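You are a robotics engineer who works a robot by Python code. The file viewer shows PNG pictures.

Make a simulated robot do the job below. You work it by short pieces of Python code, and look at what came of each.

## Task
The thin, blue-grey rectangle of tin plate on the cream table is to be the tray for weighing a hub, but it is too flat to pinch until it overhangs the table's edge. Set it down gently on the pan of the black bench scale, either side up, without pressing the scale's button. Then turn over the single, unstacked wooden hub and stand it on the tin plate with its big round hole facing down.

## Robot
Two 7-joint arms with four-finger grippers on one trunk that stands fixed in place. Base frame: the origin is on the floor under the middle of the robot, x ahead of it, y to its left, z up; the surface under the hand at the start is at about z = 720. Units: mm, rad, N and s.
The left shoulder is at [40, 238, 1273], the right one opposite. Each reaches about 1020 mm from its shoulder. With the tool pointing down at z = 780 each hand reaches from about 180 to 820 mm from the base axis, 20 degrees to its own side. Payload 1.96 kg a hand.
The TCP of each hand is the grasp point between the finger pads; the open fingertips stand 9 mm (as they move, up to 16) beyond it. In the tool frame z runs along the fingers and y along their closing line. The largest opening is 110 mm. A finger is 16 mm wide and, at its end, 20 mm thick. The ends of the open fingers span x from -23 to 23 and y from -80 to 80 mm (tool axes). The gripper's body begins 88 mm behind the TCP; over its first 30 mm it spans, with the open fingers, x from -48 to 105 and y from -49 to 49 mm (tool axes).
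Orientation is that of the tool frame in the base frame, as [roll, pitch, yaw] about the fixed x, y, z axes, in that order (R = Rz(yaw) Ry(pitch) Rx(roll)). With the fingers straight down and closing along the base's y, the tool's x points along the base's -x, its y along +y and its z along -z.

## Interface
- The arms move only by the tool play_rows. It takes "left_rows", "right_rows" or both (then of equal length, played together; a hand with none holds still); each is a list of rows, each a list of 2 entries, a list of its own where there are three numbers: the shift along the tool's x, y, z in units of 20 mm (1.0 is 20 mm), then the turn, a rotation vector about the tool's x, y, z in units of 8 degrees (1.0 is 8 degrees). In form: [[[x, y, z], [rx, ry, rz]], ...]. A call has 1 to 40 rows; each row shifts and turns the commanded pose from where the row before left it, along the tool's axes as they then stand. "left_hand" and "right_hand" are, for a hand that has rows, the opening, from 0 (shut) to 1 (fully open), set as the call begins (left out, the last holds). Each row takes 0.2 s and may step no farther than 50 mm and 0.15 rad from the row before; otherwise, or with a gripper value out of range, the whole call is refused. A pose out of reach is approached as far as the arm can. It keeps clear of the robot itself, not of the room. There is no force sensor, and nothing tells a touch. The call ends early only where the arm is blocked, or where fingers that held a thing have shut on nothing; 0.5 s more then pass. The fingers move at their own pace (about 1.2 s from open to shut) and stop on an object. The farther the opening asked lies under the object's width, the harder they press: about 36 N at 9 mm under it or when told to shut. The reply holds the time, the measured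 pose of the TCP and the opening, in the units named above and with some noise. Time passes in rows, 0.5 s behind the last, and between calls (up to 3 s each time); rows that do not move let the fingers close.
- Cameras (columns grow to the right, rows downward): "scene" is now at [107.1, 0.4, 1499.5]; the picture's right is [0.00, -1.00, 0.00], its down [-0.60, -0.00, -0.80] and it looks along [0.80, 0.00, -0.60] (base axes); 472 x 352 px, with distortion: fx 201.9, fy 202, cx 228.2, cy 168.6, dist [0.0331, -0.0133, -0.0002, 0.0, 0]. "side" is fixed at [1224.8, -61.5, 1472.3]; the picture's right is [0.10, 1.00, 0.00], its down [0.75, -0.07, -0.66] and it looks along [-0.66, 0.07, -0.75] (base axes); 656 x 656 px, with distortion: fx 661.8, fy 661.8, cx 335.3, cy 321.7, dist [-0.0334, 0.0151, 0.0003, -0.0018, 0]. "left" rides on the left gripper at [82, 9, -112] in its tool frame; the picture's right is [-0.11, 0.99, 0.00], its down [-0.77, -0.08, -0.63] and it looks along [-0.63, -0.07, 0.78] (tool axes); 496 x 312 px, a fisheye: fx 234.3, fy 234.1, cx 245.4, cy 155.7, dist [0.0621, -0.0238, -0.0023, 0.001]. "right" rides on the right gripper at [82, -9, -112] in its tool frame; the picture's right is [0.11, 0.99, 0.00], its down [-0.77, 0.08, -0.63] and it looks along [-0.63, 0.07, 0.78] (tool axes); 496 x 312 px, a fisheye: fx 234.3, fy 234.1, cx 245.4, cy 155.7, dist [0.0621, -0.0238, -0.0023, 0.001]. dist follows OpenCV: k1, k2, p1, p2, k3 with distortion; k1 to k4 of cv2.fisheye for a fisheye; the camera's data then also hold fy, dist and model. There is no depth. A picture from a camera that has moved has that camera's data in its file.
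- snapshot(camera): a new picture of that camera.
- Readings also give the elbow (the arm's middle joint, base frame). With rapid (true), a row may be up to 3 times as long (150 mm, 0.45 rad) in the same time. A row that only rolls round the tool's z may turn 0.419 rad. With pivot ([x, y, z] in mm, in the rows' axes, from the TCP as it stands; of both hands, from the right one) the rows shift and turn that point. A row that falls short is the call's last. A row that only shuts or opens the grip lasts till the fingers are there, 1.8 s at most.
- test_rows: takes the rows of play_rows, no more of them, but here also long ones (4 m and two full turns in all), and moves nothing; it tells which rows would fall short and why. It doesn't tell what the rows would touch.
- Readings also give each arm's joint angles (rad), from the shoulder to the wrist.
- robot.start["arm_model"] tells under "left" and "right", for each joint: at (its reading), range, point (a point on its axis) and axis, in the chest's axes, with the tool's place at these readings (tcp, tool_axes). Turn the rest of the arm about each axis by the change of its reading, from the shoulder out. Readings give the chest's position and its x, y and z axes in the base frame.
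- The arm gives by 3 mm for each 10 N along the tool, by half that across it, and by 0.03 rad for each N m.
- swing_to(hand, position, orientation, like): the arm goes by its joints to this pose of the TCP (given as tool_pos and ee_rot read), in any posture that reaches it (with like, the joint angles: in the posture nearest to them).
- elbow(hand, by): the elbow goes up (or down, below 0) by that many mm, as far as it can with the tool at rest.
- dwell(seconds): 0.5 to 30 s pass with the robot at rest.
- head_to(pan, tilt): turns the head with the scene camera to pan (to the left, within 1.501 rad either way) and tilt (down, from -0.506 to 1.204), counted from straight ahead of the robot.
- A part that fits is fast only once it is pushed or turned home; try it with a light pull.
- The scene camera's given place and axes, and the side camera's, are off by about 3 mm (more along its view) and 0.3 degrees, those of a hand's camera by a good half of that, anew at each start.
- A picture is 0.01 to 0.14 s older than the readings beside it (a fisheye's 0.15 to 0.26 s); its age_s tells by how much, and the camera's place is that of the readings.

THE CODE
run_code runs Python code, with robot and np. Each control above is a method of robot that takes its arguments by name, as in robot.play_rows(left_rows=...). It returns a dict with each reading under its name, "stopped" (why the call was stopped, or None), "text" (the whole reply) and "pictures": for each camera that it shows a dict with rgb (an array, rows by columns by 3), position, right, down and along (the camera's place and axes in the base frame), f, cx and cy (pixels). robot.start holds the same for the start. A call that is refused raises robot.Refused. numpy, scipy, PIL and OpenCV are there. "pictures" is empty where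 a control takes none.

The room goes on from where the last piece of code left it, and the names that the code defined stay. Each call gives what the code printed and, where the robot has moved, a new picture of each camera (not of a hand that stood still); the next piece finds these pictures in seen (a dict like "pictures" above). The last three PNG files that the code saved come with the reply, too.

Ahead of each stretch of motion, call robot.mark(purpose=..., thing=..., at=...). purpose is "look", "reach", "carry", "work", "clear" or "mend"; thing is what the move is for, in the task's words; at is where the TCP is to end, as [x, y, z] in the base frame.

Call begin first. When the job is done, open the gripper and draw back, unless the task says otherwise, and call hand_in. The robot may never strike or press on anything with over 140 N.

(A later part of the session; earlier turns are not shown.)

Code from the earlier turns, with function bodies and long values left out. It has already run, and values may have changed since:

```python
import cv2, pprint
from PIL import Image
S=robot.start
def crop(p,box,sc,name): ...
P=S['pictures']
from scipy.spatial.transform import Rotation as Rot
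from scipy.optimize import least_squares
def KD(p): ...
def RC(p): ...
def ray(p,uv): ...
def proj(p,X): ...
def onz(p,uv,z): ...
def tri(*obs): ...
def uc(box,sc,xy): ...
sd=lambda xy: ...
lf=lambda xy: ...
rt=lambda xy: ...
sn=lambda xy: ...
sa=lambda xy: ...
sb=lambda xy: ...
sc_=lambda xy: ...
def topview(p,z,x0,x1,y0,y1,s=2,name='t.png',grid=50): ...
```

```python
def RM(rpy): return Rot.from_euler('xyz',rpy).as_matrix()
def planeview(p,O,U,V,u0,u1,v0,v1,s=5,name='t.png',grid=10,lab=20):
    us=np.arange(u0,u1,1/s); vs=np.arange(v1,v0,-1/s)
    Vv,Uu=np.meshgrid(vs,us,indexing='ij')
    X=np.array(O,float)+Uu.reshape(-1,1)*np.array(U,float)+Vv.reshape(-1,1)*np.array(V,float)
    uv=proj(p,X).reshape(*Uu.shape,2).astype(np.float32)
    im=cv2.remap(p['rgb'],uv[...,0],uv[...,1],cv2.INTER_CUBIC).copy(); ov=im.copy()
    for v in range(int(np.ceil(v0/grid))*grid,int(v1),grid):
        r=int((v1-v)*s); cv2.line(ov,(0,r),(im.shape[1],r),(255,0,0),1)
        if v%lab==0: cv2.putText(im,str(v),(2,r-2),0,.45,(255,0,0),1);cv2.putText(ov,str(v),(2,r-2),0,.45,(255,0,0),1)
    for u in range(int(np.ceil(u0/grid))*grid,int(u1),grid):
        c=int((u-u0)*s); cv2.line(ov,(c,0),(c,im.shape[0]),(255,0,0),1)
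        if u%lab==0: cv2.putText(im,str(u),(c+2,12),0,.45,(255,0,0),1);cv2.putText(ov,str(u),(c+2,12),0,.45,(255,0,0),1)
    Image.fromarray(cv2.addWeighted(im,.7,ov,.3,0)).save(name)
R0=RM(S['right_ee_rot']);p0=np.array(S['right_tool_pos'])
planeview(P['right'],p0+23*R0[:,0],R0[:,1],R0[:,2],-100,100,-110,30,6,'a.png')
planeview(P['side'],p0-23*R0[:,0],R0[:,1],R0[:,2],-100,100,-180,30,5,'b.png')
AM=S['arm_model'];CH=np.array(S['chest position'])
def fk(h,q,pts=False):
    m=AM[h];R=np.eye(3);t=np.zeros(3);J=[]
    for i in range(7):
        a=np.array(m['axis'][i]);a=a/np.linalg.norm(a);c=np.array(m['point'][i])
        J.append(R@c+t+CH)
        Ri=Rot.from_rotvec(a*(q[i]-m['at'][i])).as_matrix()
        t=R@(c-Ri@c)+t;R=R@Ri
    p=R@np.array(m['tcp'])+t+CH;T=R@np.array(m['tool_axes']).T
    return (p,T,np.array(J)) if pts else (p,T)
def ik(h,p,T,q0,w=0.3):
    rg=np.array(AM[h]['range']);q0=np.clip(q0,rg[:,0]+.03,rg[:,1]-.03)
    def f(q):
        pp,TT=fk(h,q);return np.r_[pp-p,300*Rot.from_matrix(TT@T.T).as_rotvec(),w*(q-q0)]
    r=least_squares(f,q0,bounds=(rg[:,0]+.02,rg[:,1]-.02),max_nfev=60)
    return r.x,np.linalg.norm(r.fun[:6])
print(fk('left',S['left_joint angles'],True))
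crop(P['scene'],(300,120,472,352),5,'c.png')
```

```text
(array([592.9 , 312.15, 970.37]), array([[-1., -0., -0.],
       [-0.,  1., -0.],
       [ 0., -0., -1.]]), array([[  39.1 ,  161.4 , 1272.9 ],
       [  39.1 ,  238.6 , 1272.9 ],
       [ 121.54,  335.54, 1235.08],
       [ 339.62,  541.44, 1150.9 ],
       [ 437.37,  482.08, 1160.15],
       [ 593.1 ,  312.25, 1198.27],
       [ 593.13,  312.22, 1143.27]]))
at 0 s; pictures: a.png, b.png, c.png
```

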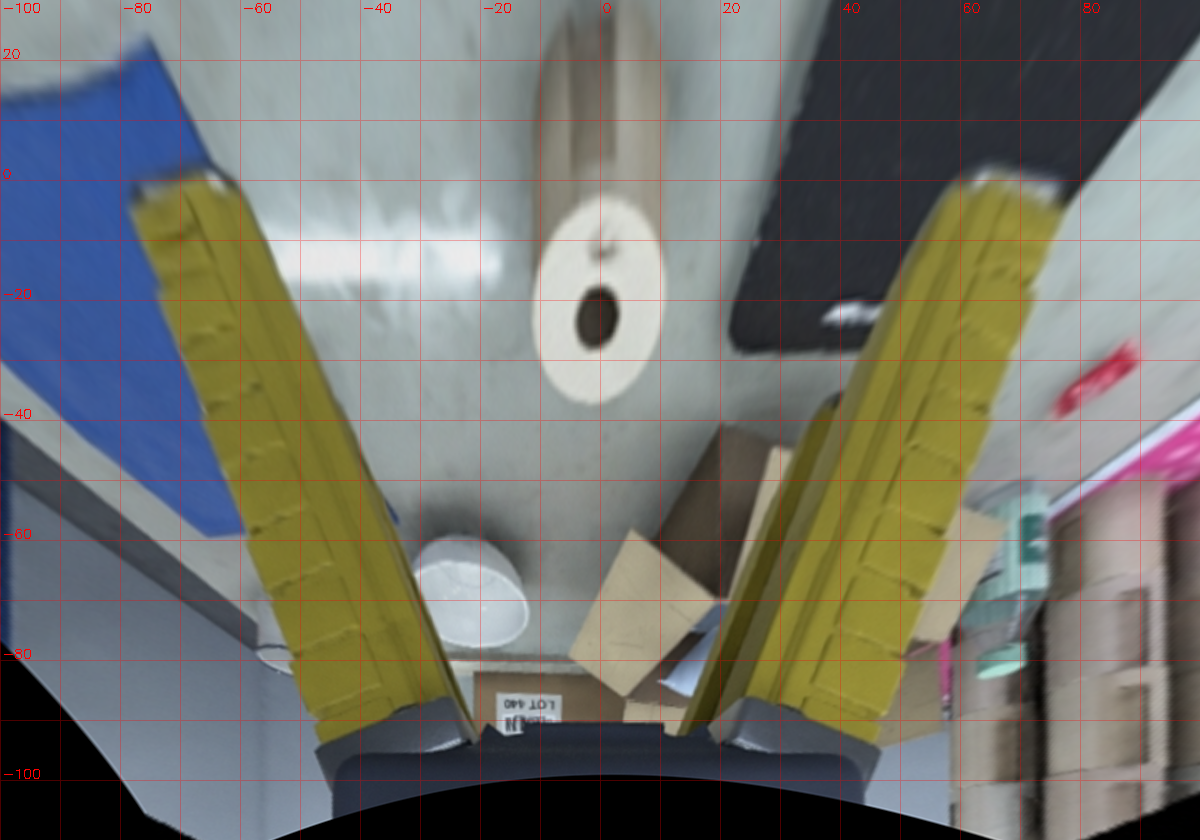

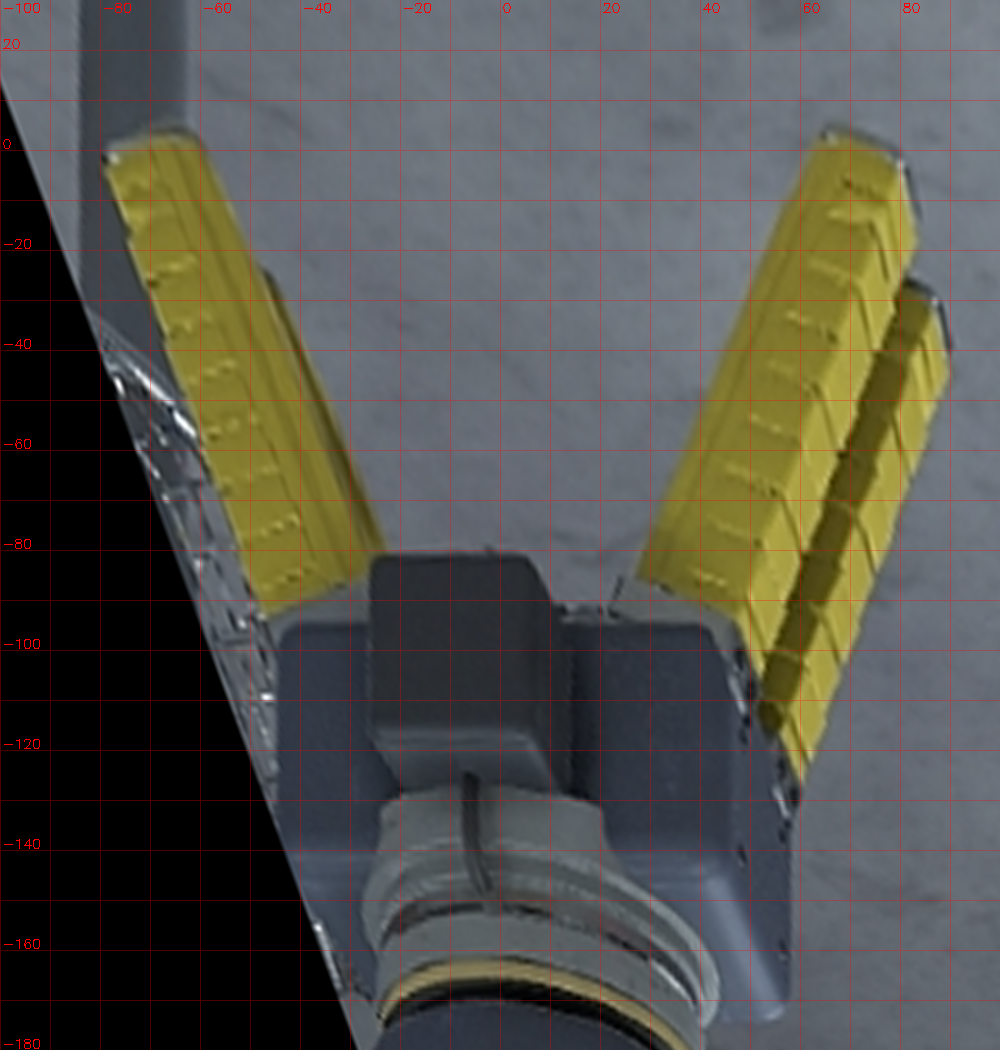

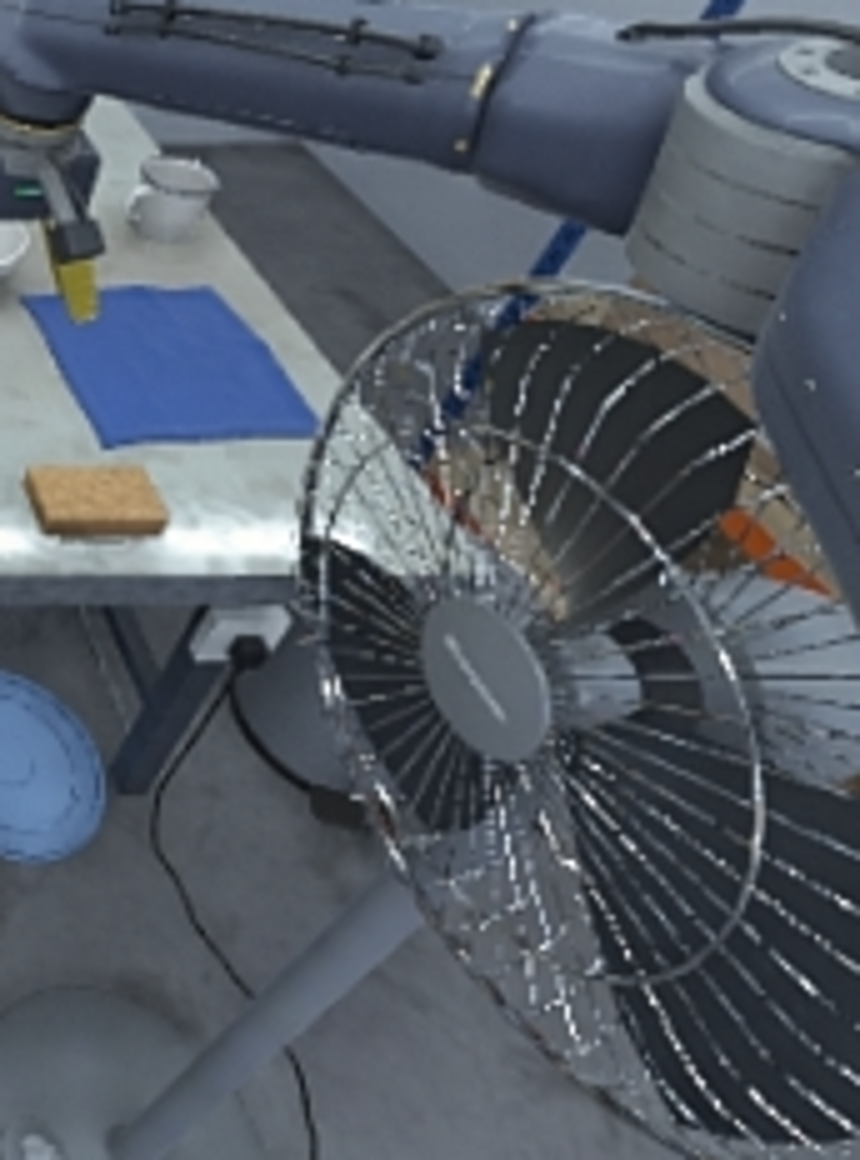

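```python
fc=lambda xy:(P['scene'],uc((300,120),5,xy))
print('base',tri(fc((122,1140)),(P['left'],(62,12))), onz(*fc((122,1140)),40))
for xy in [(400,895),(260,1020),(487,680),(305,520),(345,380),(450,300),(560,280),(330,720),(400,880),(560,1060),(740,330)]:
    print(xy,[onz(*fc(xy),z)[:2].round() for z in (400,600,700,800,900,1000,1100,1200)])
for uv in [(68,390),(15,285),(14,240),(5,200)]:
    print(uv,[onz(P['side'],uv,z)[:2].round() for z in (200,400,600,700,800,900,1000,1100)])
crop(P['left'],(0,0,160,140),5,'a.png')
crop(P['side'],(0,170,100,400),4,'b.png')
crop(P['scene'],(0,90,220,300),5,'c.png')
```

```text
base (array([ 396.51, -481.24,  134.74]), [array([-0.8,  2.4]), array([-1. ,  2.3])]) [ 426.61 -522.84   40.  ]
(400, 895) [array([ 532., -730.]), array([ 455., -597.]), array([ 416., -531.]), array([ 378., -464.]), array([ 339., -398.]), array([ 300., -332.]), array([ 262., -265.]), array([ 223., -199.])]
(260, 1020) [array([ 431., -547.]), array([ 372., -447.]), array([ 342., -398.]), array([ 313., -348.]), array([ 284., -298.]), array([ 254., -248.]), array([ 225., -198.]), array([ 195., -149.])]
(487, 680) [array([ 755., -960.]), array([ 637., -785.]), array([ 578., -698.]), array([ 519., -610.]), array([ 460., -523.]), array([ 401., -436.]), array([ 343., -348.]), array([ 284., -261.])]
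(305, 520) [array([ 977., -871.]), array([ 819., -712.]), array([ 740., -633.]), array([ 660., -554.]), array([ 581., -474.]), array([ 502., -395.]), array([ 423., -316.]), array([ 344., -237.])]
(345, 380) [array([ 1241., -1067.]), array([1034., -873.]), array([ 931., -776.]), array([ 828., -678.]), array([ 725., -581.]), array([ 622., -484.]), array([ 519., -387.]), array([ 416., -290.])]
(450, 300) [array([ 1433., -1344.]), array([ 1191., -1099.]), array([1071., -977.]), array([ 950., -855.]), array([ 830., -732.]), array([ 709., -610.]), array([ 589., -488.]), array([ 468., -366.])]
(560, 280) [array([ 1487., -1562.]), array([ 1236., -1278.]), array([ 1111., -1136.]), array([ 985., -994.]), array([ 860., -851.]), array([ 734., -709.]), array([ 609., -567.]), array([ 483., -425.])]
(330, 720) [array([ 706., -757.]), array([ 597., -619.]), array([ 542., -550.]), array([ 488., -481.]), array([ 433., -412.]), array([ 379., -344.]), array([ 325., -275.]), array([ 270., -206.])]
(400, 880) [array([ 546., -738.]), array([ 466., -604.]), array([ 426., -537.]), array([ 386., -469.]), array([ 346., -402.]), array([ 306., -335.]), array([ 266., -268.]), array([ 227., -201.])]
(560, 1060) [array([ 403., -793.]), array([ 350., -649.]), array([ 323., -576.]), array([ 296., -504.]), array([ 269., -432.]), array([ 242., -360.]), array([ 215., -288.]), array([ 188., -216.])]
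(740, 330) [array([ 1360., -1756.]), array([ 1132., -1437.]), array([ 1018., -1277.]), array([  904., -1117.]), array([ 790., -957.]), array([ 676., -798.]), array([ 562., -638.]), array([ 448., -478.])]
(68, 390) [array([ 257., -599.]), array([ 409., -515.]), array([ 562., -430.]), array([ 638., -388.]), array([ 714., -346.]), array([ 790., -303.]), array([ 866., -261.]), array([ 942., -219.])]
(15, 285) [array([-113., -802.]), array([  98., -685.]), array([ 308., -569.]), array([ 413., -511.]), array([ 518., -453.]), array([ 623., -394.]), array([ 728., -336.]), array([ 833., -278.])]
(14, 240) [array([-301., -846.]), array([ -61., -722.]), array([ 179., -599.]), array([ 299., -537.]), array([ 418., -476.]), array([ 538., -414.]), array([ 658., -353.]), array([ 778., -291.])]
(5, 200) [array([-495., -915.]), array([-224., -781.]), array([  46., -647.]), array([ 181., -580.]), array([ 316., -513.]), array([ 451., -446.]), array([ 587., -378.]), array([ 722., -311.])]
at 0 s; pictures: a.png, b.png, c.png
```

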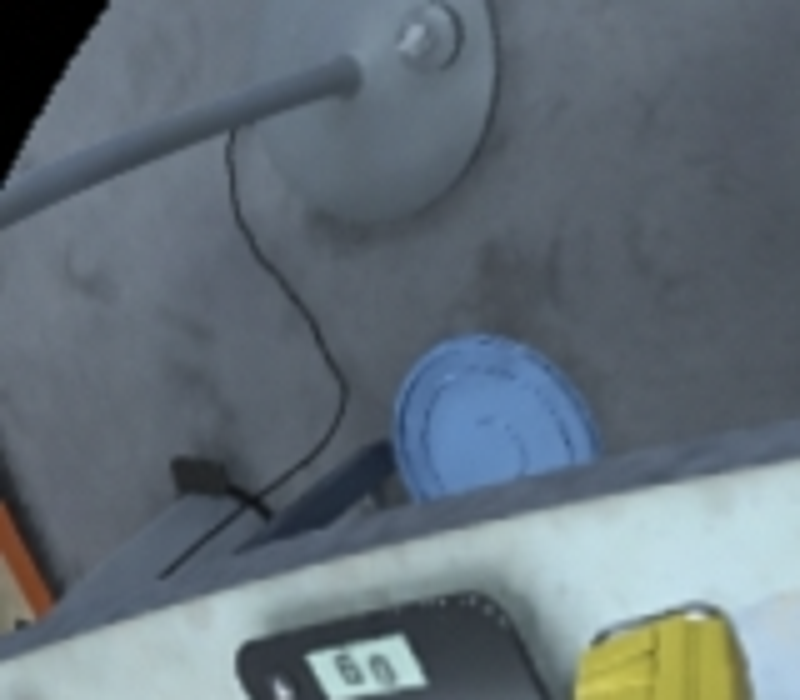

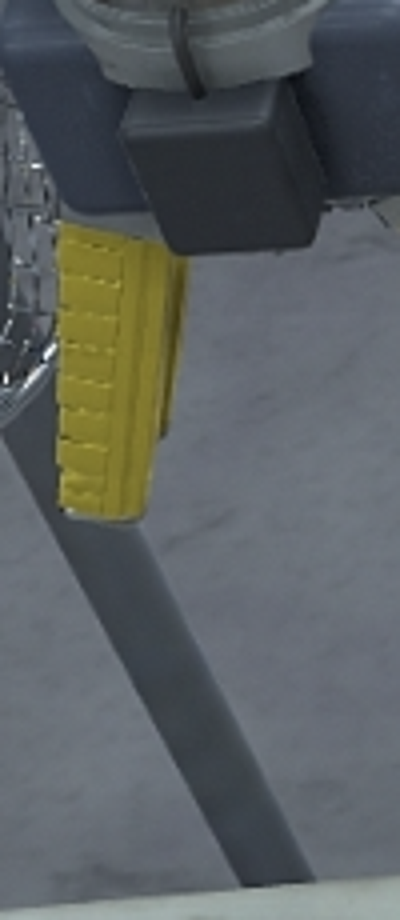

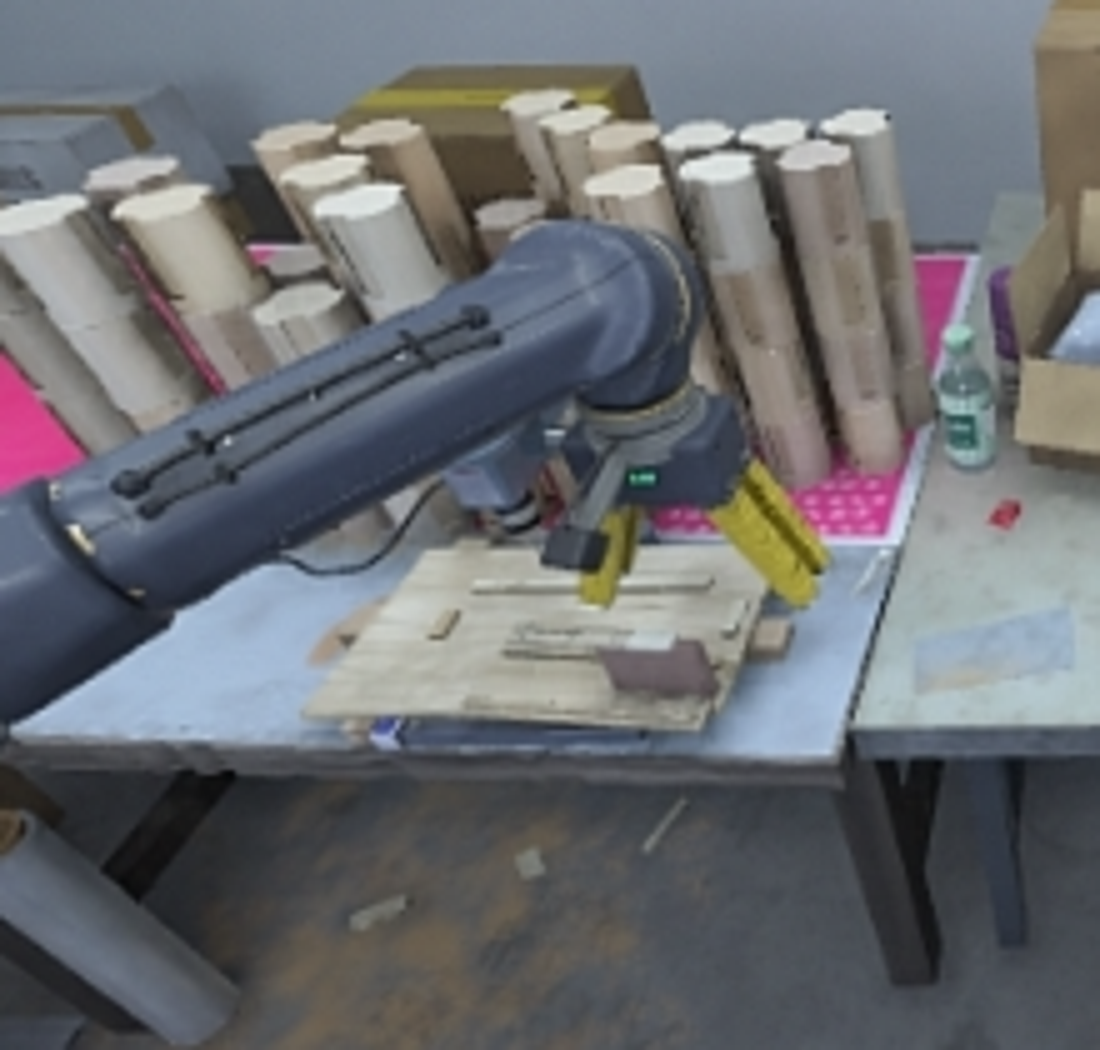

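```python
from scipy.spatial.transform import Slerp, RotationSpline
from scipy.interpolate import CubicSpline
from scipy.ndimage import gaussian_filter1d
rad=np.radians
def rv(ax,deg): ax=np.array(ax,float); return Rot.from_rotvec(ax/np.linalg.norm(ax)*rad(deg)).as_matrix()
X_,Y_,Z_=np.eye(3)
DOWN=np.diag([-1.,1,-1])
def hd(a): return np.array([np.cos(rad(a)),np.sin(rad(a)),0])
cmd={h:(np.array(S[h+'_tool_pos']),RM(S[h+'_ee_rot'])) for h in('left','right')}
last=S
def torows(start,poses):
    p,R=start;rows=[]
    for q,T in poses:
        rows.append([(R.T@(np.array(q)-p)/20).tolist(),(Rot.from_matrix(R.T@T).as_rotvec()/rad(8)).tolist()]);p,R=np.array(q,float),T
    return rows
def path(start,wps,v=35,w=0.12,n=None,blend=0.0,ease=True):
    W=[start]+[(np.array(a,float),b) for a,b in wps]
    d=[max(np.linalg.norm(W[i+1][0]-W[i][0])/v,Rot.from_matrix(W[i][1].T@W[i+1][1]).magnitude()/w,1e-3) for i in range(len(W)-1)]
    s=np.r_[0,np.cumsum(d)];L=s[-1]
    if n is None: n=int(np.ceil(L+(2 if ease else 0)))
    sp=np.ones(n)
    if ease and n>=4: sp[[0,-1]]=1/3; sp[[1,-2]]=2/3
    u=np.cumsum(sp)/sp.sum()*L;u[-1]=L
    sl=Slerp(s,Rot.from_matrix([x[1] for x in W]));PP=np.array([x[0] for x in W]);out=[]
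    for t in u:
        b=min(blend,t,L-t);ts=np.clip(t+np.linspace(-b,b,9),0,L)
        out.append((np.array([np.interp(ts,s,PP[:,k]).mean() for k in range(3)]),sl(ts).mean().as_matrix()))
    return out
def meas(r,h): return np.array(r[h+'_tool_pos']),RM(r[h+'_ee_rot'])
def play(left=None,right=None,lh=None,rh=None):
    global last
    kw={}
    if left is not None: kw['left_rows']=torows(cmd['left'],left)
    if right is not None: kw['right_rows']=torows(cmd['right'],right)
    if lh is not None: kw['left_hand']=lh
    if rh is not None: kw['right_hand']=rh
    r=robot.play_rows(**kw);last=r
    for h,ps in(('left',left),('right',right)):
        if ps is not None:
            cmd[h]=(np.array(ps[-1][0],float),ps[-1][1]);p,R=meas(r,h)
            print(h,len(ps),'rows; at',p,'err',p-cmd[h][0],'rot err deg',np.degrees(Rot.from_matrix(R@cmd[h][1].T).as_rotvec()),'w',r[h+'_width'],'q',r[h+'_joint angles'],'elbow',r[h+'_elbow'])
    if r['stopped']: print('STOPPED',r['stopped'],r['text'])
    return r
def test(h,poses,start=None):
    r=robot.test_rows(**{h+'_rows':torows(start or cmd[h],poses)});print(r['text']);return r
def side_grip(h,tilt=0):  # tool along heading h, tilted down, closing vertical (y down)
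    z=hd(h)*np.cos(rad(tilt))-Z_*np.sin(rad(tilt));x=hd(h-90);return np.c_[x,np.cross(z,x),z]
def sim(h,poses,q0,start=None,show=True):
    q=np.array(q0);st=start or cmd[h];out=[]
    for wp in poses:
        for p,T in path(st,[wp],v=40,w=.15,ease=False): q,e=ik(h,p,T,q);out.append(q)
        st=(np.array(wp[0],float),wp[1])
        if show: print(np.array(wp[0]).round(),q,round(e,1),'elbow',fk(h,q,True)[2][3].round())
    return out
plan=[([732,154,790],rv(Z_,14)@DOWN),([732,154,732],rv(Z_,14)@DOWN),([680,150,732],rv(Z_,60)@DOWN),([660,150,770],rv(Z_,60)@DOWN),
 ([590,190,725],side_grip(-15,5)),([620,183,721],side_grip(-15,5)),([620,183,820],side_grip(-15,5)),
 ([760,10,815],rv(X_,30)@side_grip(-75)),([760,35,745],rv(X_,50)@side_grip(-75))]
print((rv(X_,30)@side_grip(-75))[:,2])
r=test('left',plan);print({k:v for k,v in r.items() if k!='text'})
_=sim('left',plan,S['left_joint angles'])
```

```text
[ 0.26 -0.84 -0.48]
every row is in reach
{'stopped': None, 'every row is in reach': '', 'pictures': {}}
[732 154 790] [ 1.06  0.23 -1.13  0.86  1.54 -1.77  1.34] 0.0 elbow [ 428.  308. 1071.]
[732 154 732] [ 1.03  0.15 -1.14  0.67  1.46 -1.6   1.18] 0.0 elbow [ 424.  277. 1056.]
[680 150 732] [ 0.92  0.28 -1.09  1.03  1.44 -1.75  2.22] 0.0 elbow [ 392.  331. 1021.]
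[660 150 770] [ 0.93  0.35 -1.11  1.22  1.53 -1.87  2.38] 0.0 elbow [ 389.  361. 1028.]
[590 190 725] [-0.07  0.17 -0.21  1.5  -0.56  0.12  2.22] 0.0 elbow [ 43. 308. 835.]
[620 183 721] [ 0.    0.15 -0.21  1.42 -0.57  0.14  2.21] 0.0 elbow [ 74. 298. 835.]
[620 183 820] [ 0.02  0.32 -0.36  1.73 -0.36 -0.23  2.35] 0.0 elbow [ 79. 365. 849.]
[760  10 815] [ 1.21  0.28 -1.92  0.82 -0.22  0.69  2.54] 0.0 elbow [ 440.  333. 1108.]
[760  35 745] [ 1.27  0.18 -2.23  0.76 -0.31  0.54  2.78] 0.0 elbow [ 454.  293. 1124.]
at 0 s; pictures: scene, side
```

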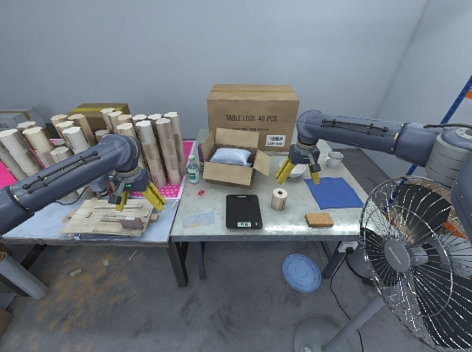

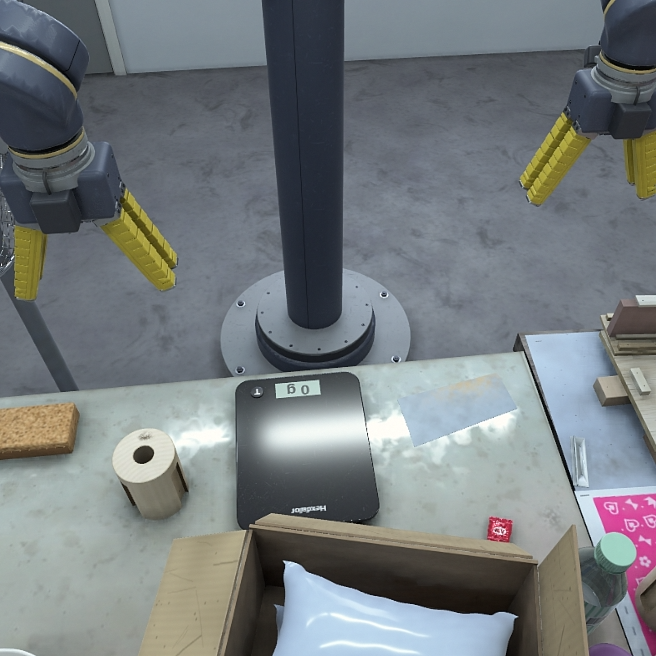

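```python
R_drag=rv(Z_,14.4)@DOWN
robot.mark(purpose='reach',thing='tin plate',at=[733,150,733])
r=play(left=path(cmd['left'],[([715,170,860],R_drag),([733,150,775],R_drag)],v=38,blend=1.5),lh=0.66)
print(r['text'],r['pictures'].keys())
```

```text
left 11 rows; at [732.  152.  776.1] err [-1.   2.   1.1] rot err deg [-0.17 -0.16 -0.1 ] w 73.7 q [1.044, 0.206, -1.115, 0.822, 1.51, -1.737, 1.316] elbow [427.9, 297.5, 1065.5]
clock: 2.8
left_tool_pos: [732.0, 152.0, 776.1]
left_ee_rot: [-3.138, 0.002, -2.892]
left_width: 73.7
left_joint angles: [1.044, 0.206, -1.115, 0.822, 1.51, -1.737, 1.316]
left_elbow: [427.9, 297.5, 1065.5]
right_tool_pos: [714.5, -258.1, 990.2]
right_ee_rot: [3.141, 0.0, -3.141]
right_width: 109.9
right_joint angles: [1.607, 0.562, -1.799, 1.26, 2.162, -1.653, 1.183]
right_elbow: [431.1, -443.9, 1282.6]
left joints allow a turn about the tool's z of: [4.189, -1.571]
chest position: [-0.9, 0.2, 1272.9]
chest axes: [[1.0, 0.0, 0.0], [0.0, 1.0, 0.0], [0.0, 0.0, 1.0]]
head pan, tilt: [0.005, 0.641] dict_keys([])
at 3 s; pictures: scene, left, side
```

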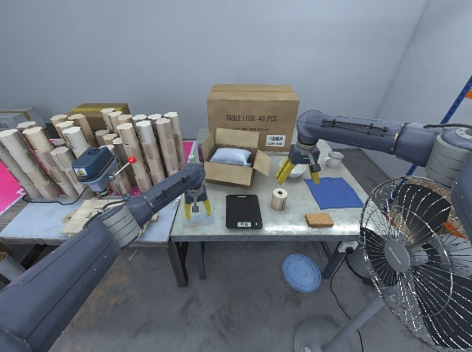

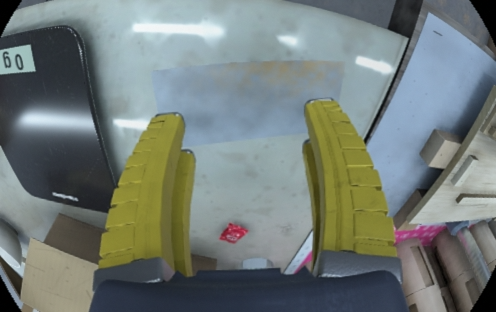

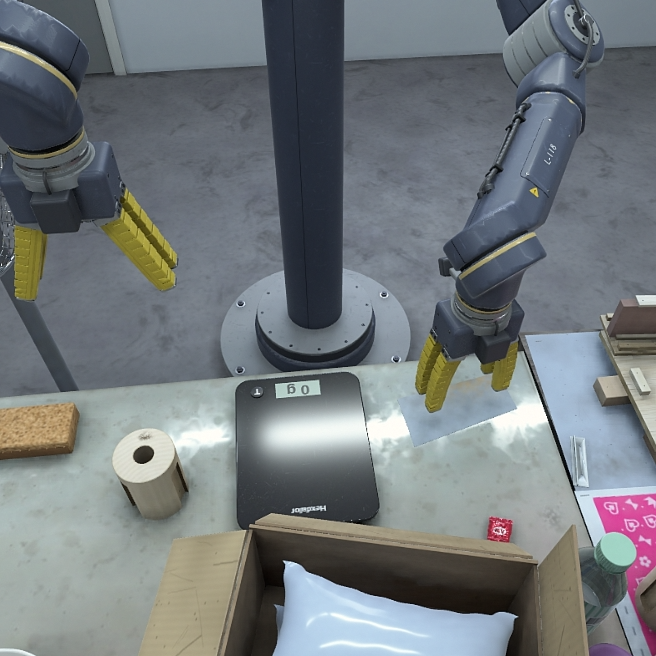

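```python
def snap(c):
    r=robot.snapshot(camera=c);return r['pictures'][c]
P1=dict(seen);r=robot.snapshot(camera='left');print(r['text'],r.keys())
pL,RL=meas(last,'left')
planeview(P1['left'],pL+23*RL[:,0],RL[:,1],RL[:,2],-100,100,-110,30,6,'a.png')
planeview(P1['side'],pL-23*RL[:,0],RL[:,1],RL[:,2],-100,100,-130,40,5,'b.png')
topview(P1['left'],720,620,830,40,300,4,'c.png',grid=20)
print((P1['left']['position']-pL)@RL)
```

```text
taken dict_keys(['stopped', 'text', 'taken', 'pictures'])
[  82.13    7.69 -112.89]
at 3 s; pictures: a.png, b.png, c.png
```

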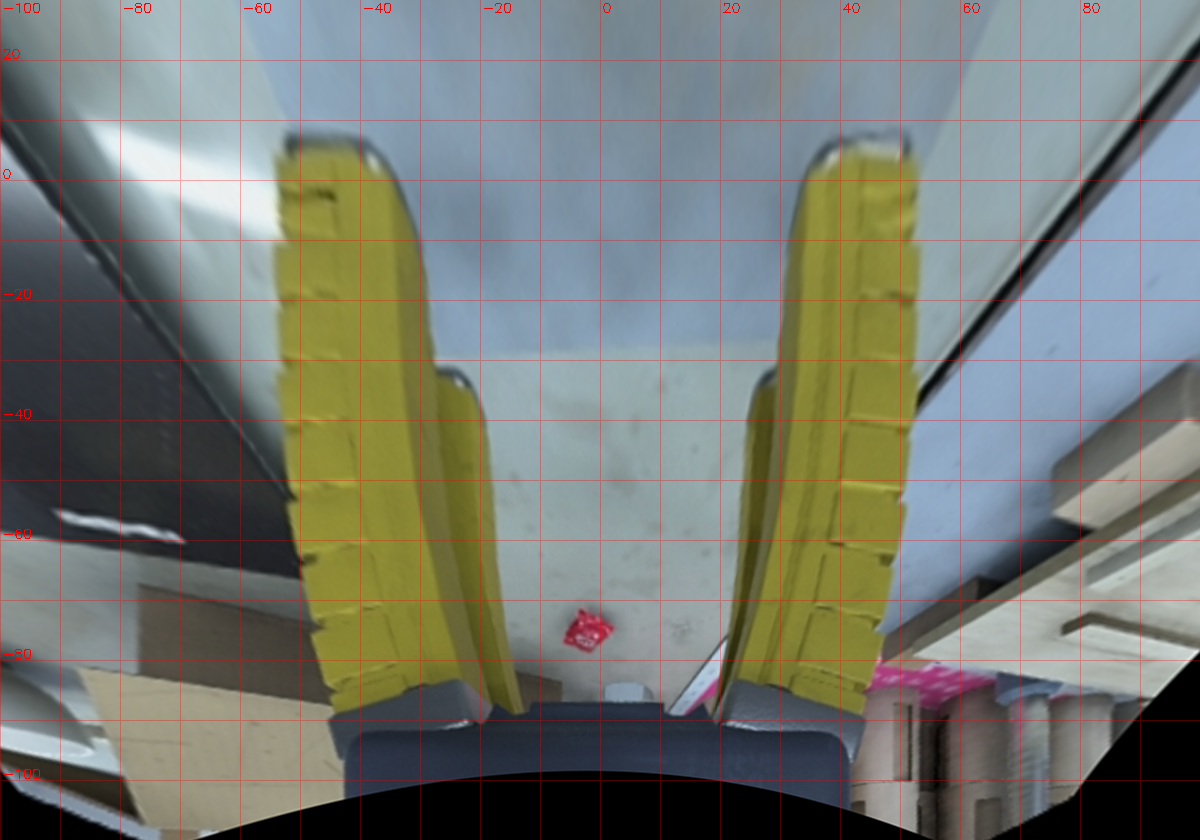

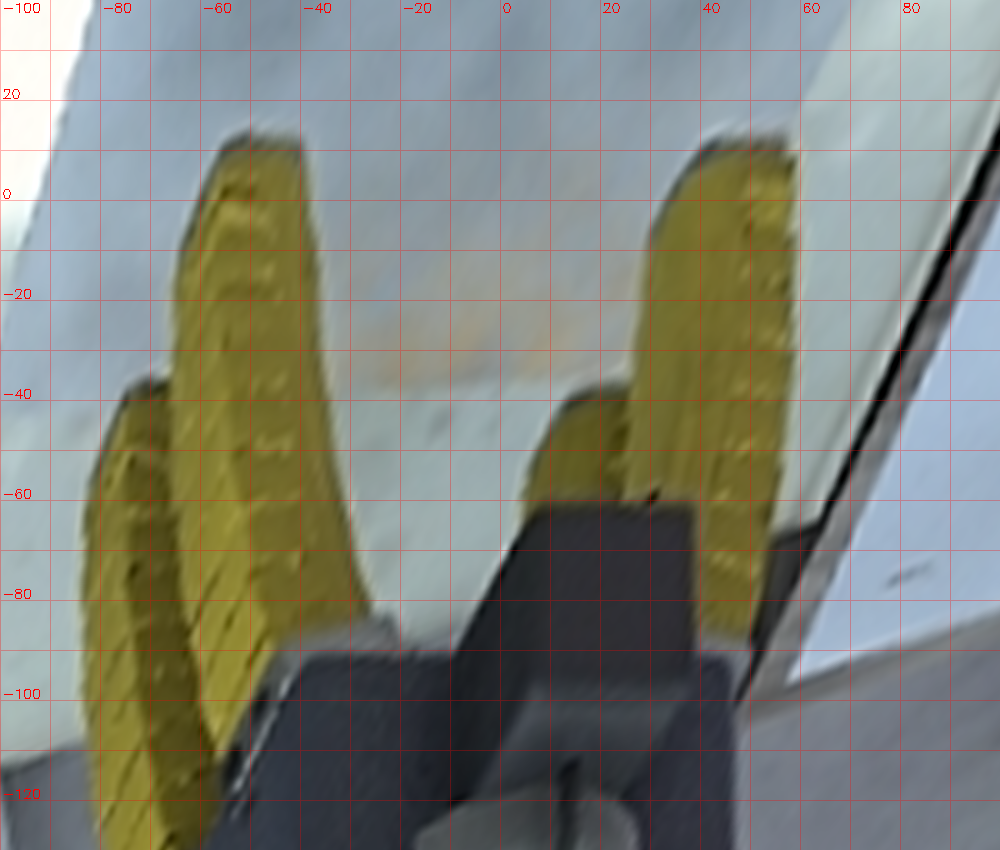

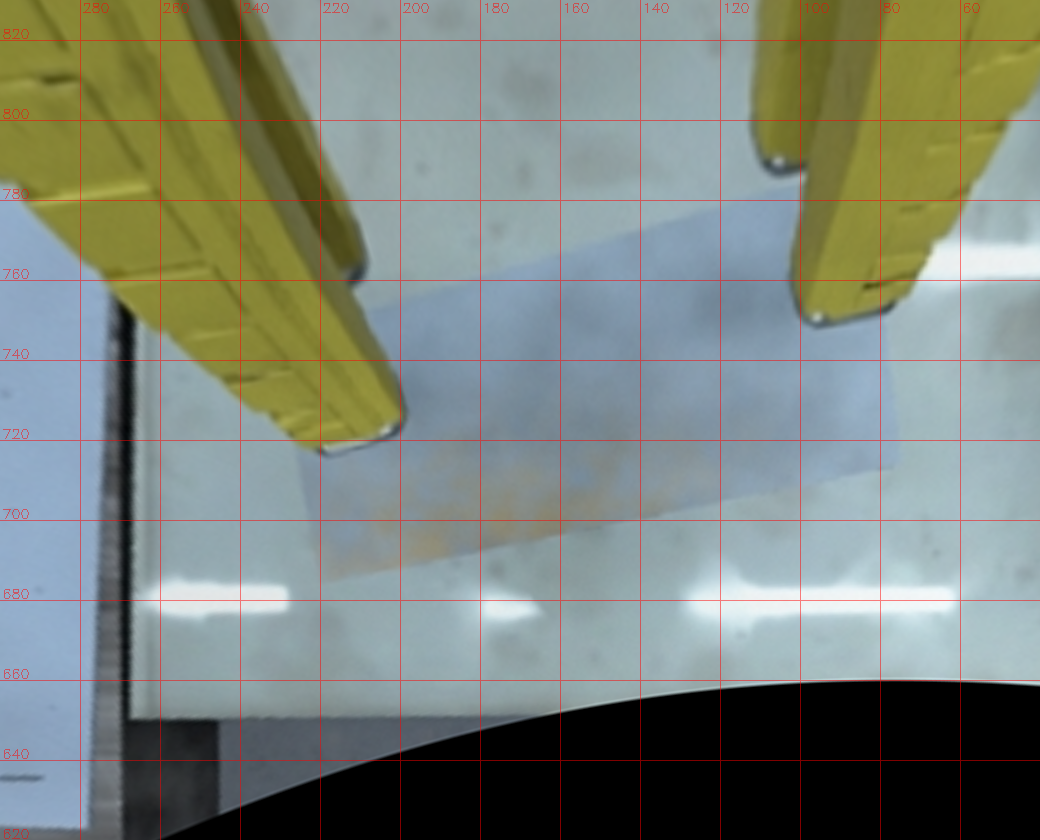

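```python
A=np.array([snap('left')['position'] for i in range(6)]);print(A)
print(P1['left']['position'],fk('left',last['left_joint angles']))
print(cmd['left'][0]+cmd['left'][1]@np.array([82,9,-112]))
for h in('left','right'):
    p,R=meas(S,h);print((P[h]['position']-p)@R, (RC(P[h])@R).round(4).tolist())
print((RC(P1['left'])@RL).round(4).tolist())
print(snap('right')['position'],P['right']['position'])
```

```text
[[650.2 139.5 888.8]
 [650.2 139.5 888.8]
 [650.2 139.5 888.8]
 [650.2 139.5 888.8]
 [650.2 139.5 888.8]
 [650.2 139.5 888.8]]
[650.2 139.5 888.8] (array([731.76, 151.07, 775.76]), array([[-0.97, -0.25,  0.  ],
       [-0.25,  0.97, -0.  ],
       [-0.  , -0.  , -1.  ]]))
[651.34 138.32 887.  ]
[  82.88    9.68 -111.19] [[-0.108, 0.9941, 0.0006], [-0.7715, -0.0833, -0.6307], [-0.627, -0.0687, 0.776]]
[  83.     -8.28 -113.7 ] [[0.1063, 0.9944, -0.0002], [-0.7717, 0.0824, -0.6305], [-0.6269, 0.0672, 0.7761]]
[[-0.1035, 0.9947, -0.0013], [-0.7725, -0.0811, -0.6299], [-0.6266, -0.0641, 0.7767]]
[ 631.4 -266.5 1103.8] [ 631.4 -266.5 1103.8]
at 3 s; pictures: none, as the robot has not moved
```

```python
cmd['left']=(np.array([732.2,151.3,776.1]),Rot.from_rotvec(rad([-.1,-.08,-.05])).as_matrix()@cmd['left'][1])
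pc=np.array([733.5,149,0])
ps=[(np.r_[pc[:2],z],R_drag) for z in (768,754,744,739,736.5,735,733.8)]
r=play(left=ps);print(fk('left',r['left_joint angles'])[0])
a=snap('left');print(a['position'],a['position']-(cmd['left'][0]+cmd['left'][1]@np.array([82,9,-112])))
pL,RL=cmd['left']
planeview(a,pL+23*RL[:,0],RL[:,1],RL[:,2],-100,100,-110,30,6,'a.png')
crop(snap('side'),(370,310,560,470),5,'b.png')
```

```text
left 7 rows; at [735.3 147.5 736.3] err [ 1.8 -1.5  2.5] rot err deg [-0.12 -0.15 -0.1 ] w 73.8 q [1.025, 0.14, -1.114, 0.658, 1.44, -1.613, 1.19] elbow [425.4, 271.8, 1057.1]
[734.05 147.93 735.13]
[651.6 137.1 847.7] [-0.24 -0.22  1.9 ]
at 5 s; pictures: scene, left, side, a.png, b.png
```

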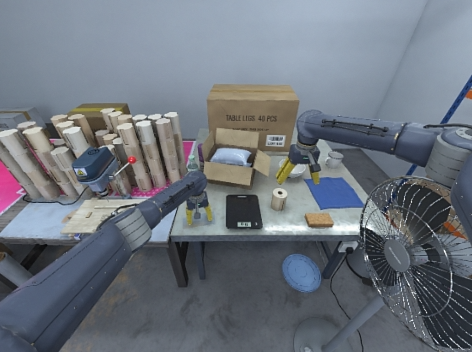

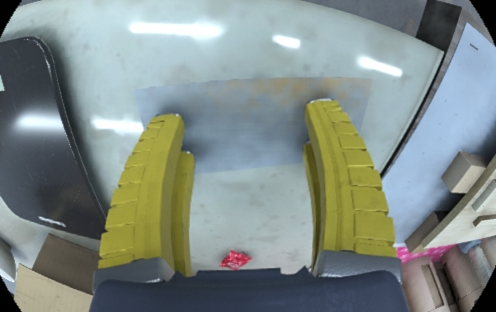

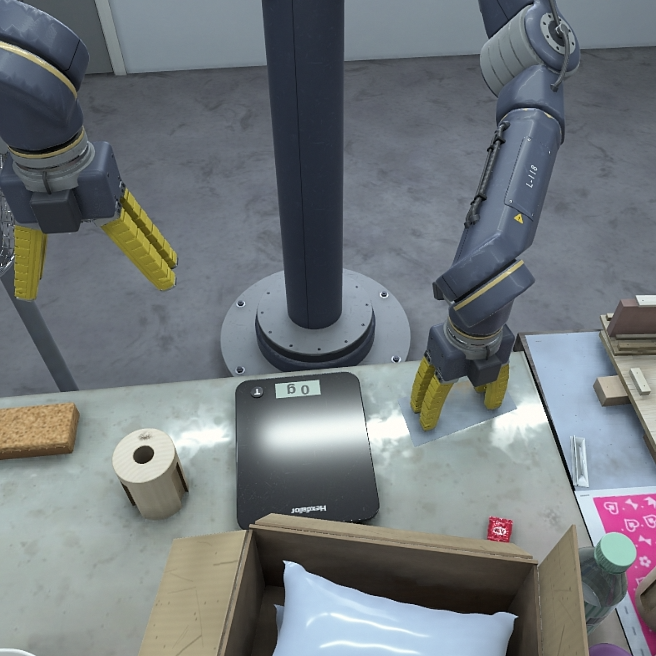

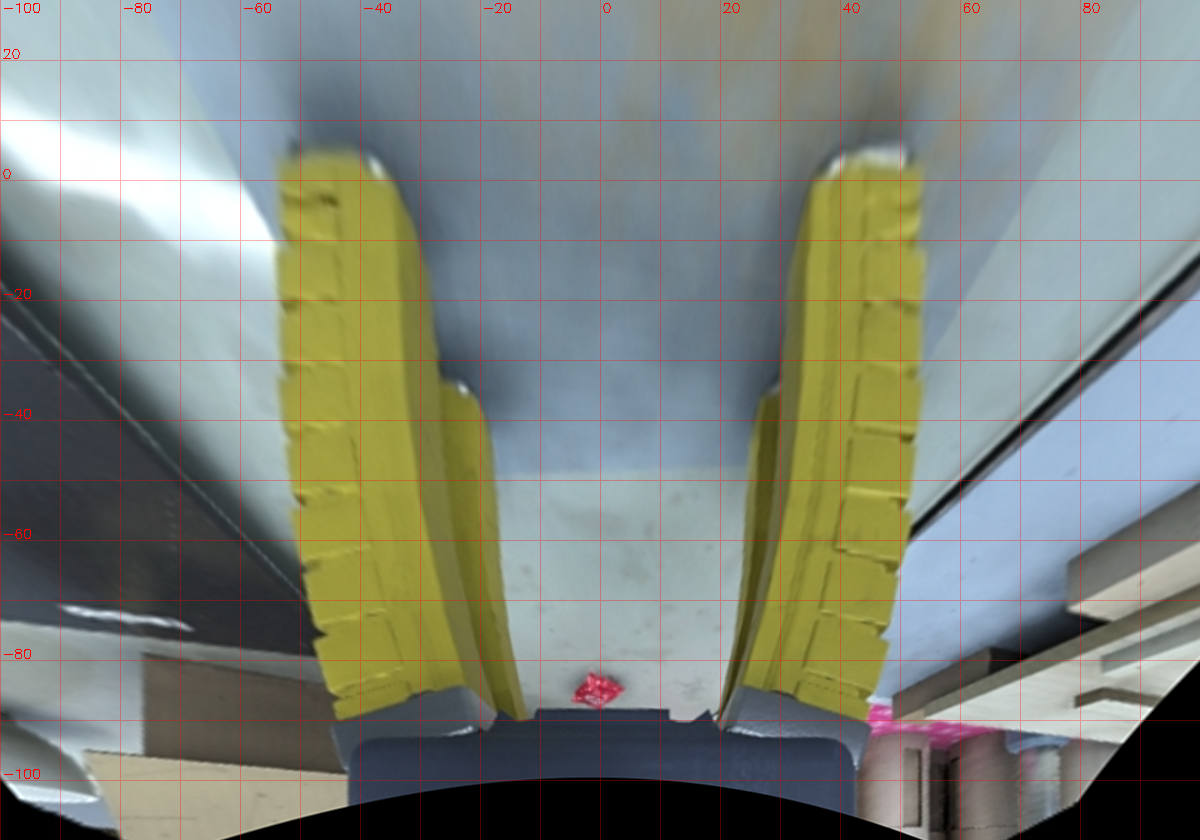

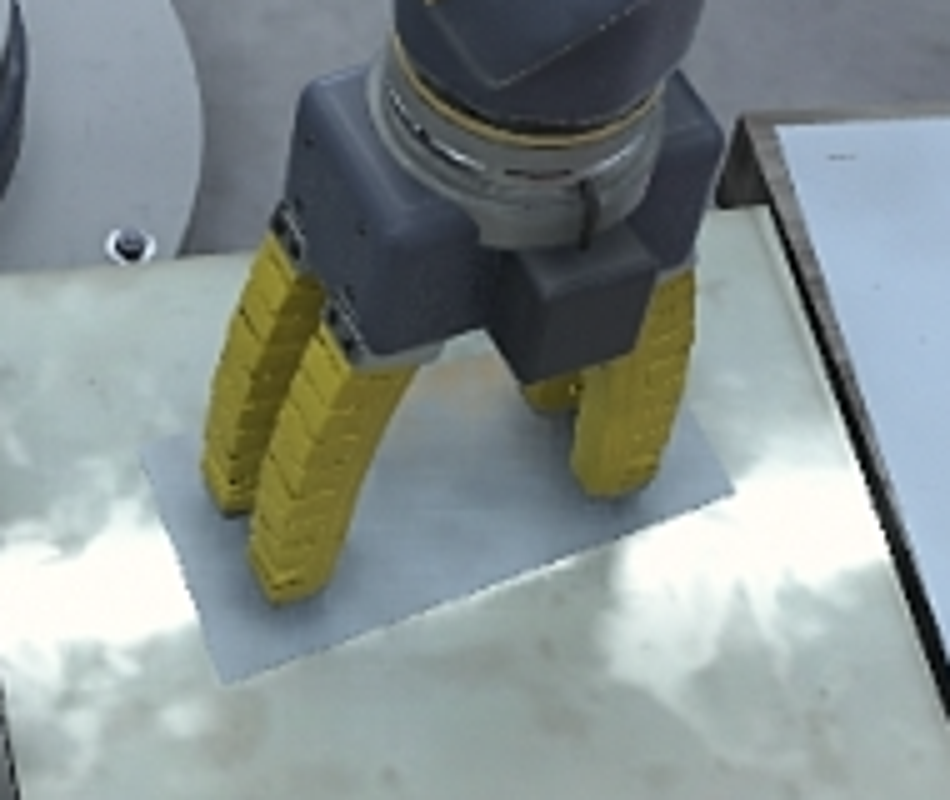

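```python
R_drag2=rv(Z_,60)@DOWN
robot.mark(purpose='work',thing='tin plate',at=[680,148,734])
r=play(left=path(cmd['left'],[([680,148,733.8],R_drag2)],n=13))
a=snap('left');print(a['position']-(cmd['left'][0]+cmd['left'][1]@np.array([82,9,-112])))
topview(a,720,580,800,40,300,4,'a.png',grid=20)
topview(snap('side'),720,580,800,40,300,4,'b.png',grid=20)
```

```text
left 13 rows; at [682.1 146.3 735.7] err [ 2.1 -1.7  1.9] rot err deg [ 0.12 -0.24 -0.15] w 73.6 q [0.929, 0.278, -1.117, 1.03, 1.456, -1.74, 2.231] elbow [396.4, 331.6, 1025.1]
[ 1.09 -0.79  1.5 ]
at 7 s; pictures: scene, left, side, a.png, b.png
```

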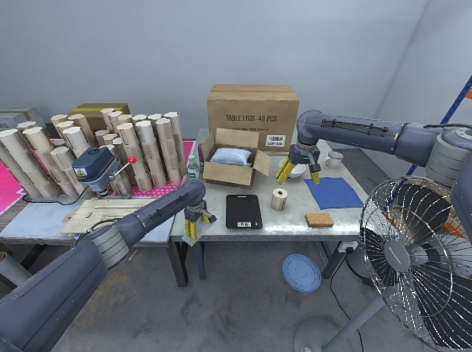

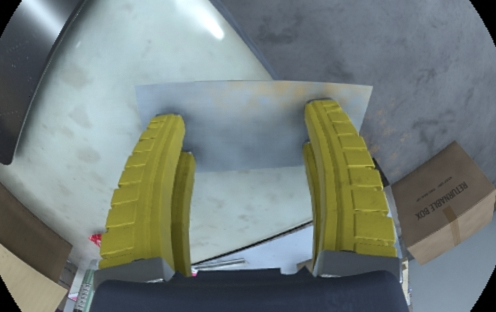

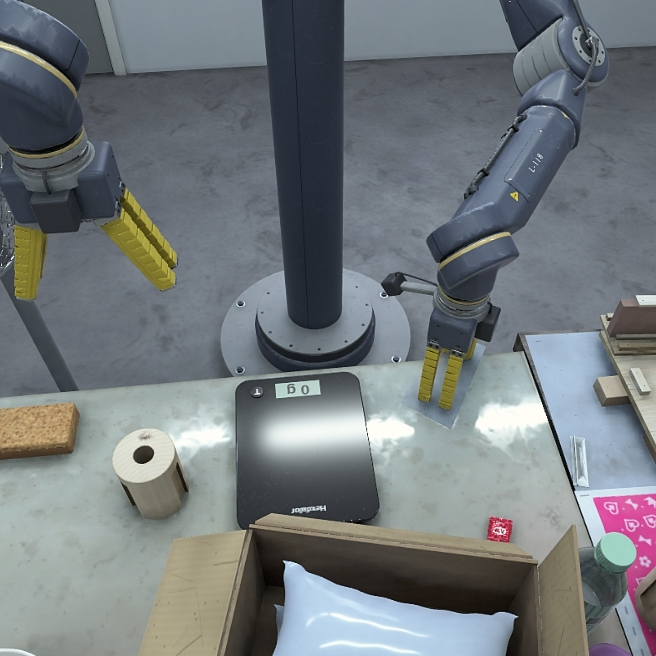

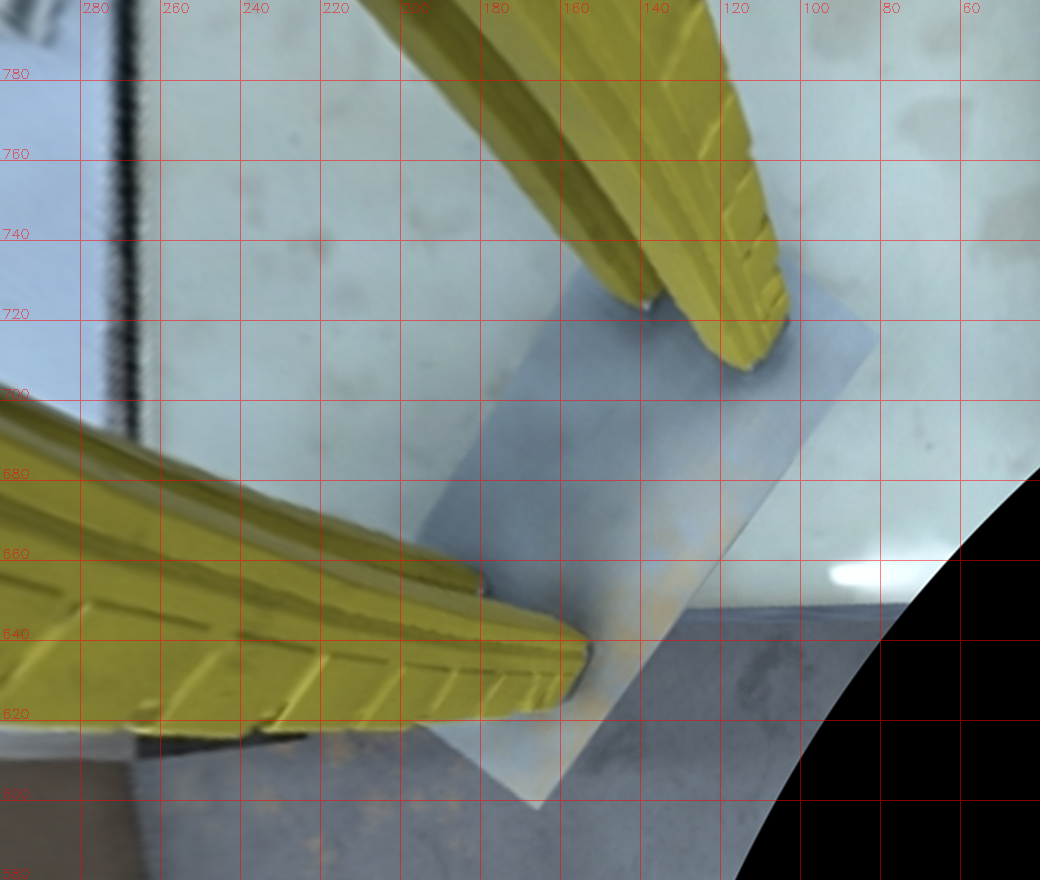

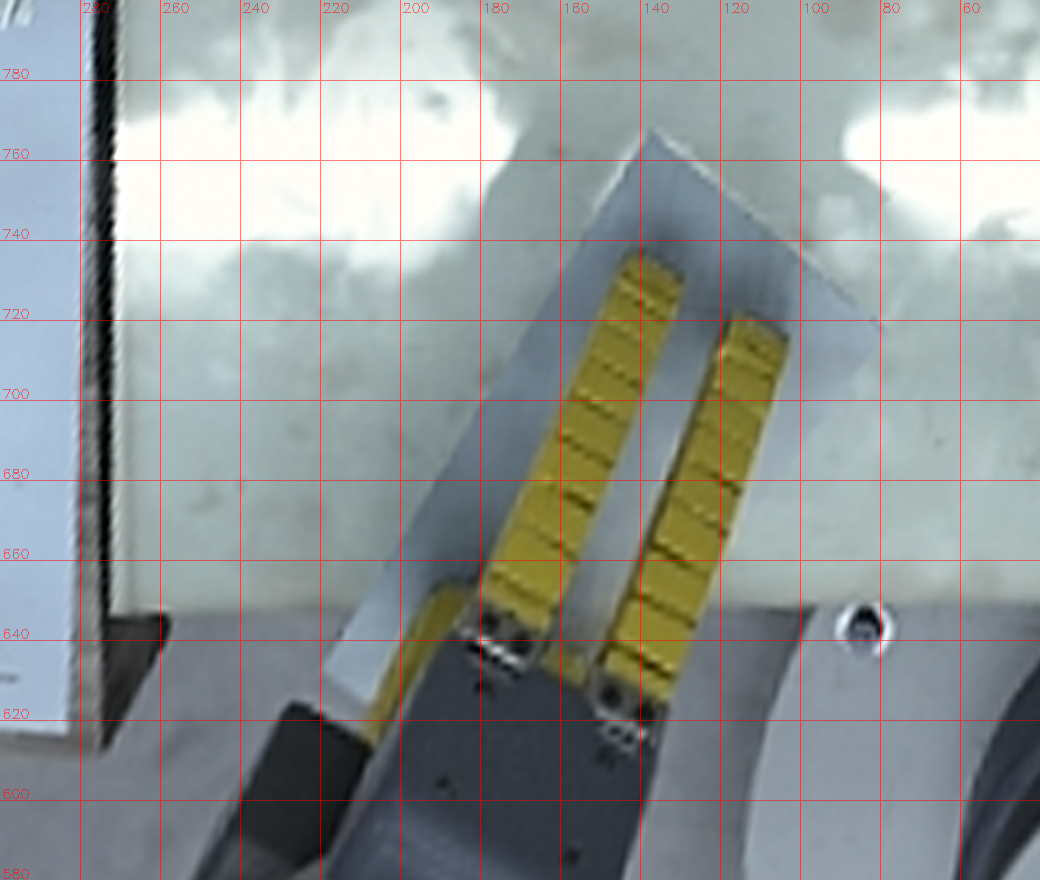

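```python
Rp=side_grip(-20)
seg1=[(np.array([x,148,733.8]),R_drag2) for x in(677,673,670)]+[(np.array([670,148,z]),R_drag2) for z in(735.5,739)]
seg2=path(seg1[-1],[([668,149,765],R_drag2),([580,195,768],side_grip(-22,42)),([562,206,721],Rp)],v=30,w=.12,blend=1.5)
print(len(seg2));test('left',seg1+seg2)
for p,R in seg2: print(p,R[:,2])
qs=sim('left',seg2,last['left_joint angles'],show=False);print(qs[-1])
# reach at the lay-down
for xf in(760,775):
  for psi in(8,14,20):
    o=[]
    for tau in(35,50,60):
        T=rv(X_,tau)@side_grip(-90+psi);p=np.array([xf,28,735])-20*T[:,1]-8*T[:,2]
        o.append(np.linalg.norm(p-228*T[:,2]-[39,238.6,1273]).round())
    print(xf,psi,o)
q=np.array(last['left_joint angles'])
for e in(.04,.2,.4,.6):
    q[3]=e;J=fk('left',q,True)[2];print(e,np.linalg.norm(J[5]-J[1]))
```

```text
17
every row is in reach
[669.28 148.36 748.34] [ 0.  0. -1.]
[664.83 150.67 758.24] [ 0.03 -0.02 -1.  ]
[654.81 155.9  763.41] [ 0.11 -0.05 -0.99]
[643.84 161.63 765.82] [ 0.21 -0.1  -0.97]
[632.18 167.72 766.22] [ 0.3  -0.14 -0.94]
[620.52 173.82 766.62] [ 0.4  -0.18 -0.9 ]
[608.86 179.92 767.02] [ 0.49 -0.21 -0.85]
[597.32 185.95 767.31] [ 0.58 -0.24 -0.78]
[587.69 191.04 765.97] [ 0.65 -0.27 -0.71]
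[580.55 194.89 762.51] [ 0.73 -0.29 -0.62]
[575.87 197.53 756.95] [ 0.79 -0.31 -0.53]
[573.03 199.26 749.81] [ 0.84 -0.32 -0.43]
[570.28 200.94 742.61] [ 0.88 -0.34 -0.33]
[567.52 202.63 735.41] [ 0.91 -0.34 -0.22]
[564.76 204.31 728.2 ] [ 0.93 -0.34 -0.11]
[562.92 205.44 723.4 ] [ 0.94 -0.34 -0.04]
[562. 206. 721.] [ 0.94 -0.34 -0.  ]
[-0.1   0.23 -0.21  1.46 -0.47  0.36  2.05]
760 8 [np.float64(790.0), np.float64(774.0), np.float64(769.0)]
760 14 [np.float64(771.0), np.float64(755.0), np.float64(750.0)]
760 20 [np.float64(753.0), np.float64(737.0), np.float64(732.0)]
775 8 [np.float64(803.0), np.float64(787.0), np.float64(783.0)]
775 14 [np.float64(784.0), np.float64(768.0), np.float64(763.0)]
775 20 [np.float64(766.0), np.float64(750.0), np.float64(746.0)]
0.04 787.0850582803845
0.2 788.6582508774869
0.4 783.6439432643716
0.6 770.9259924394802
at 7 s; pictures: scene, side
```

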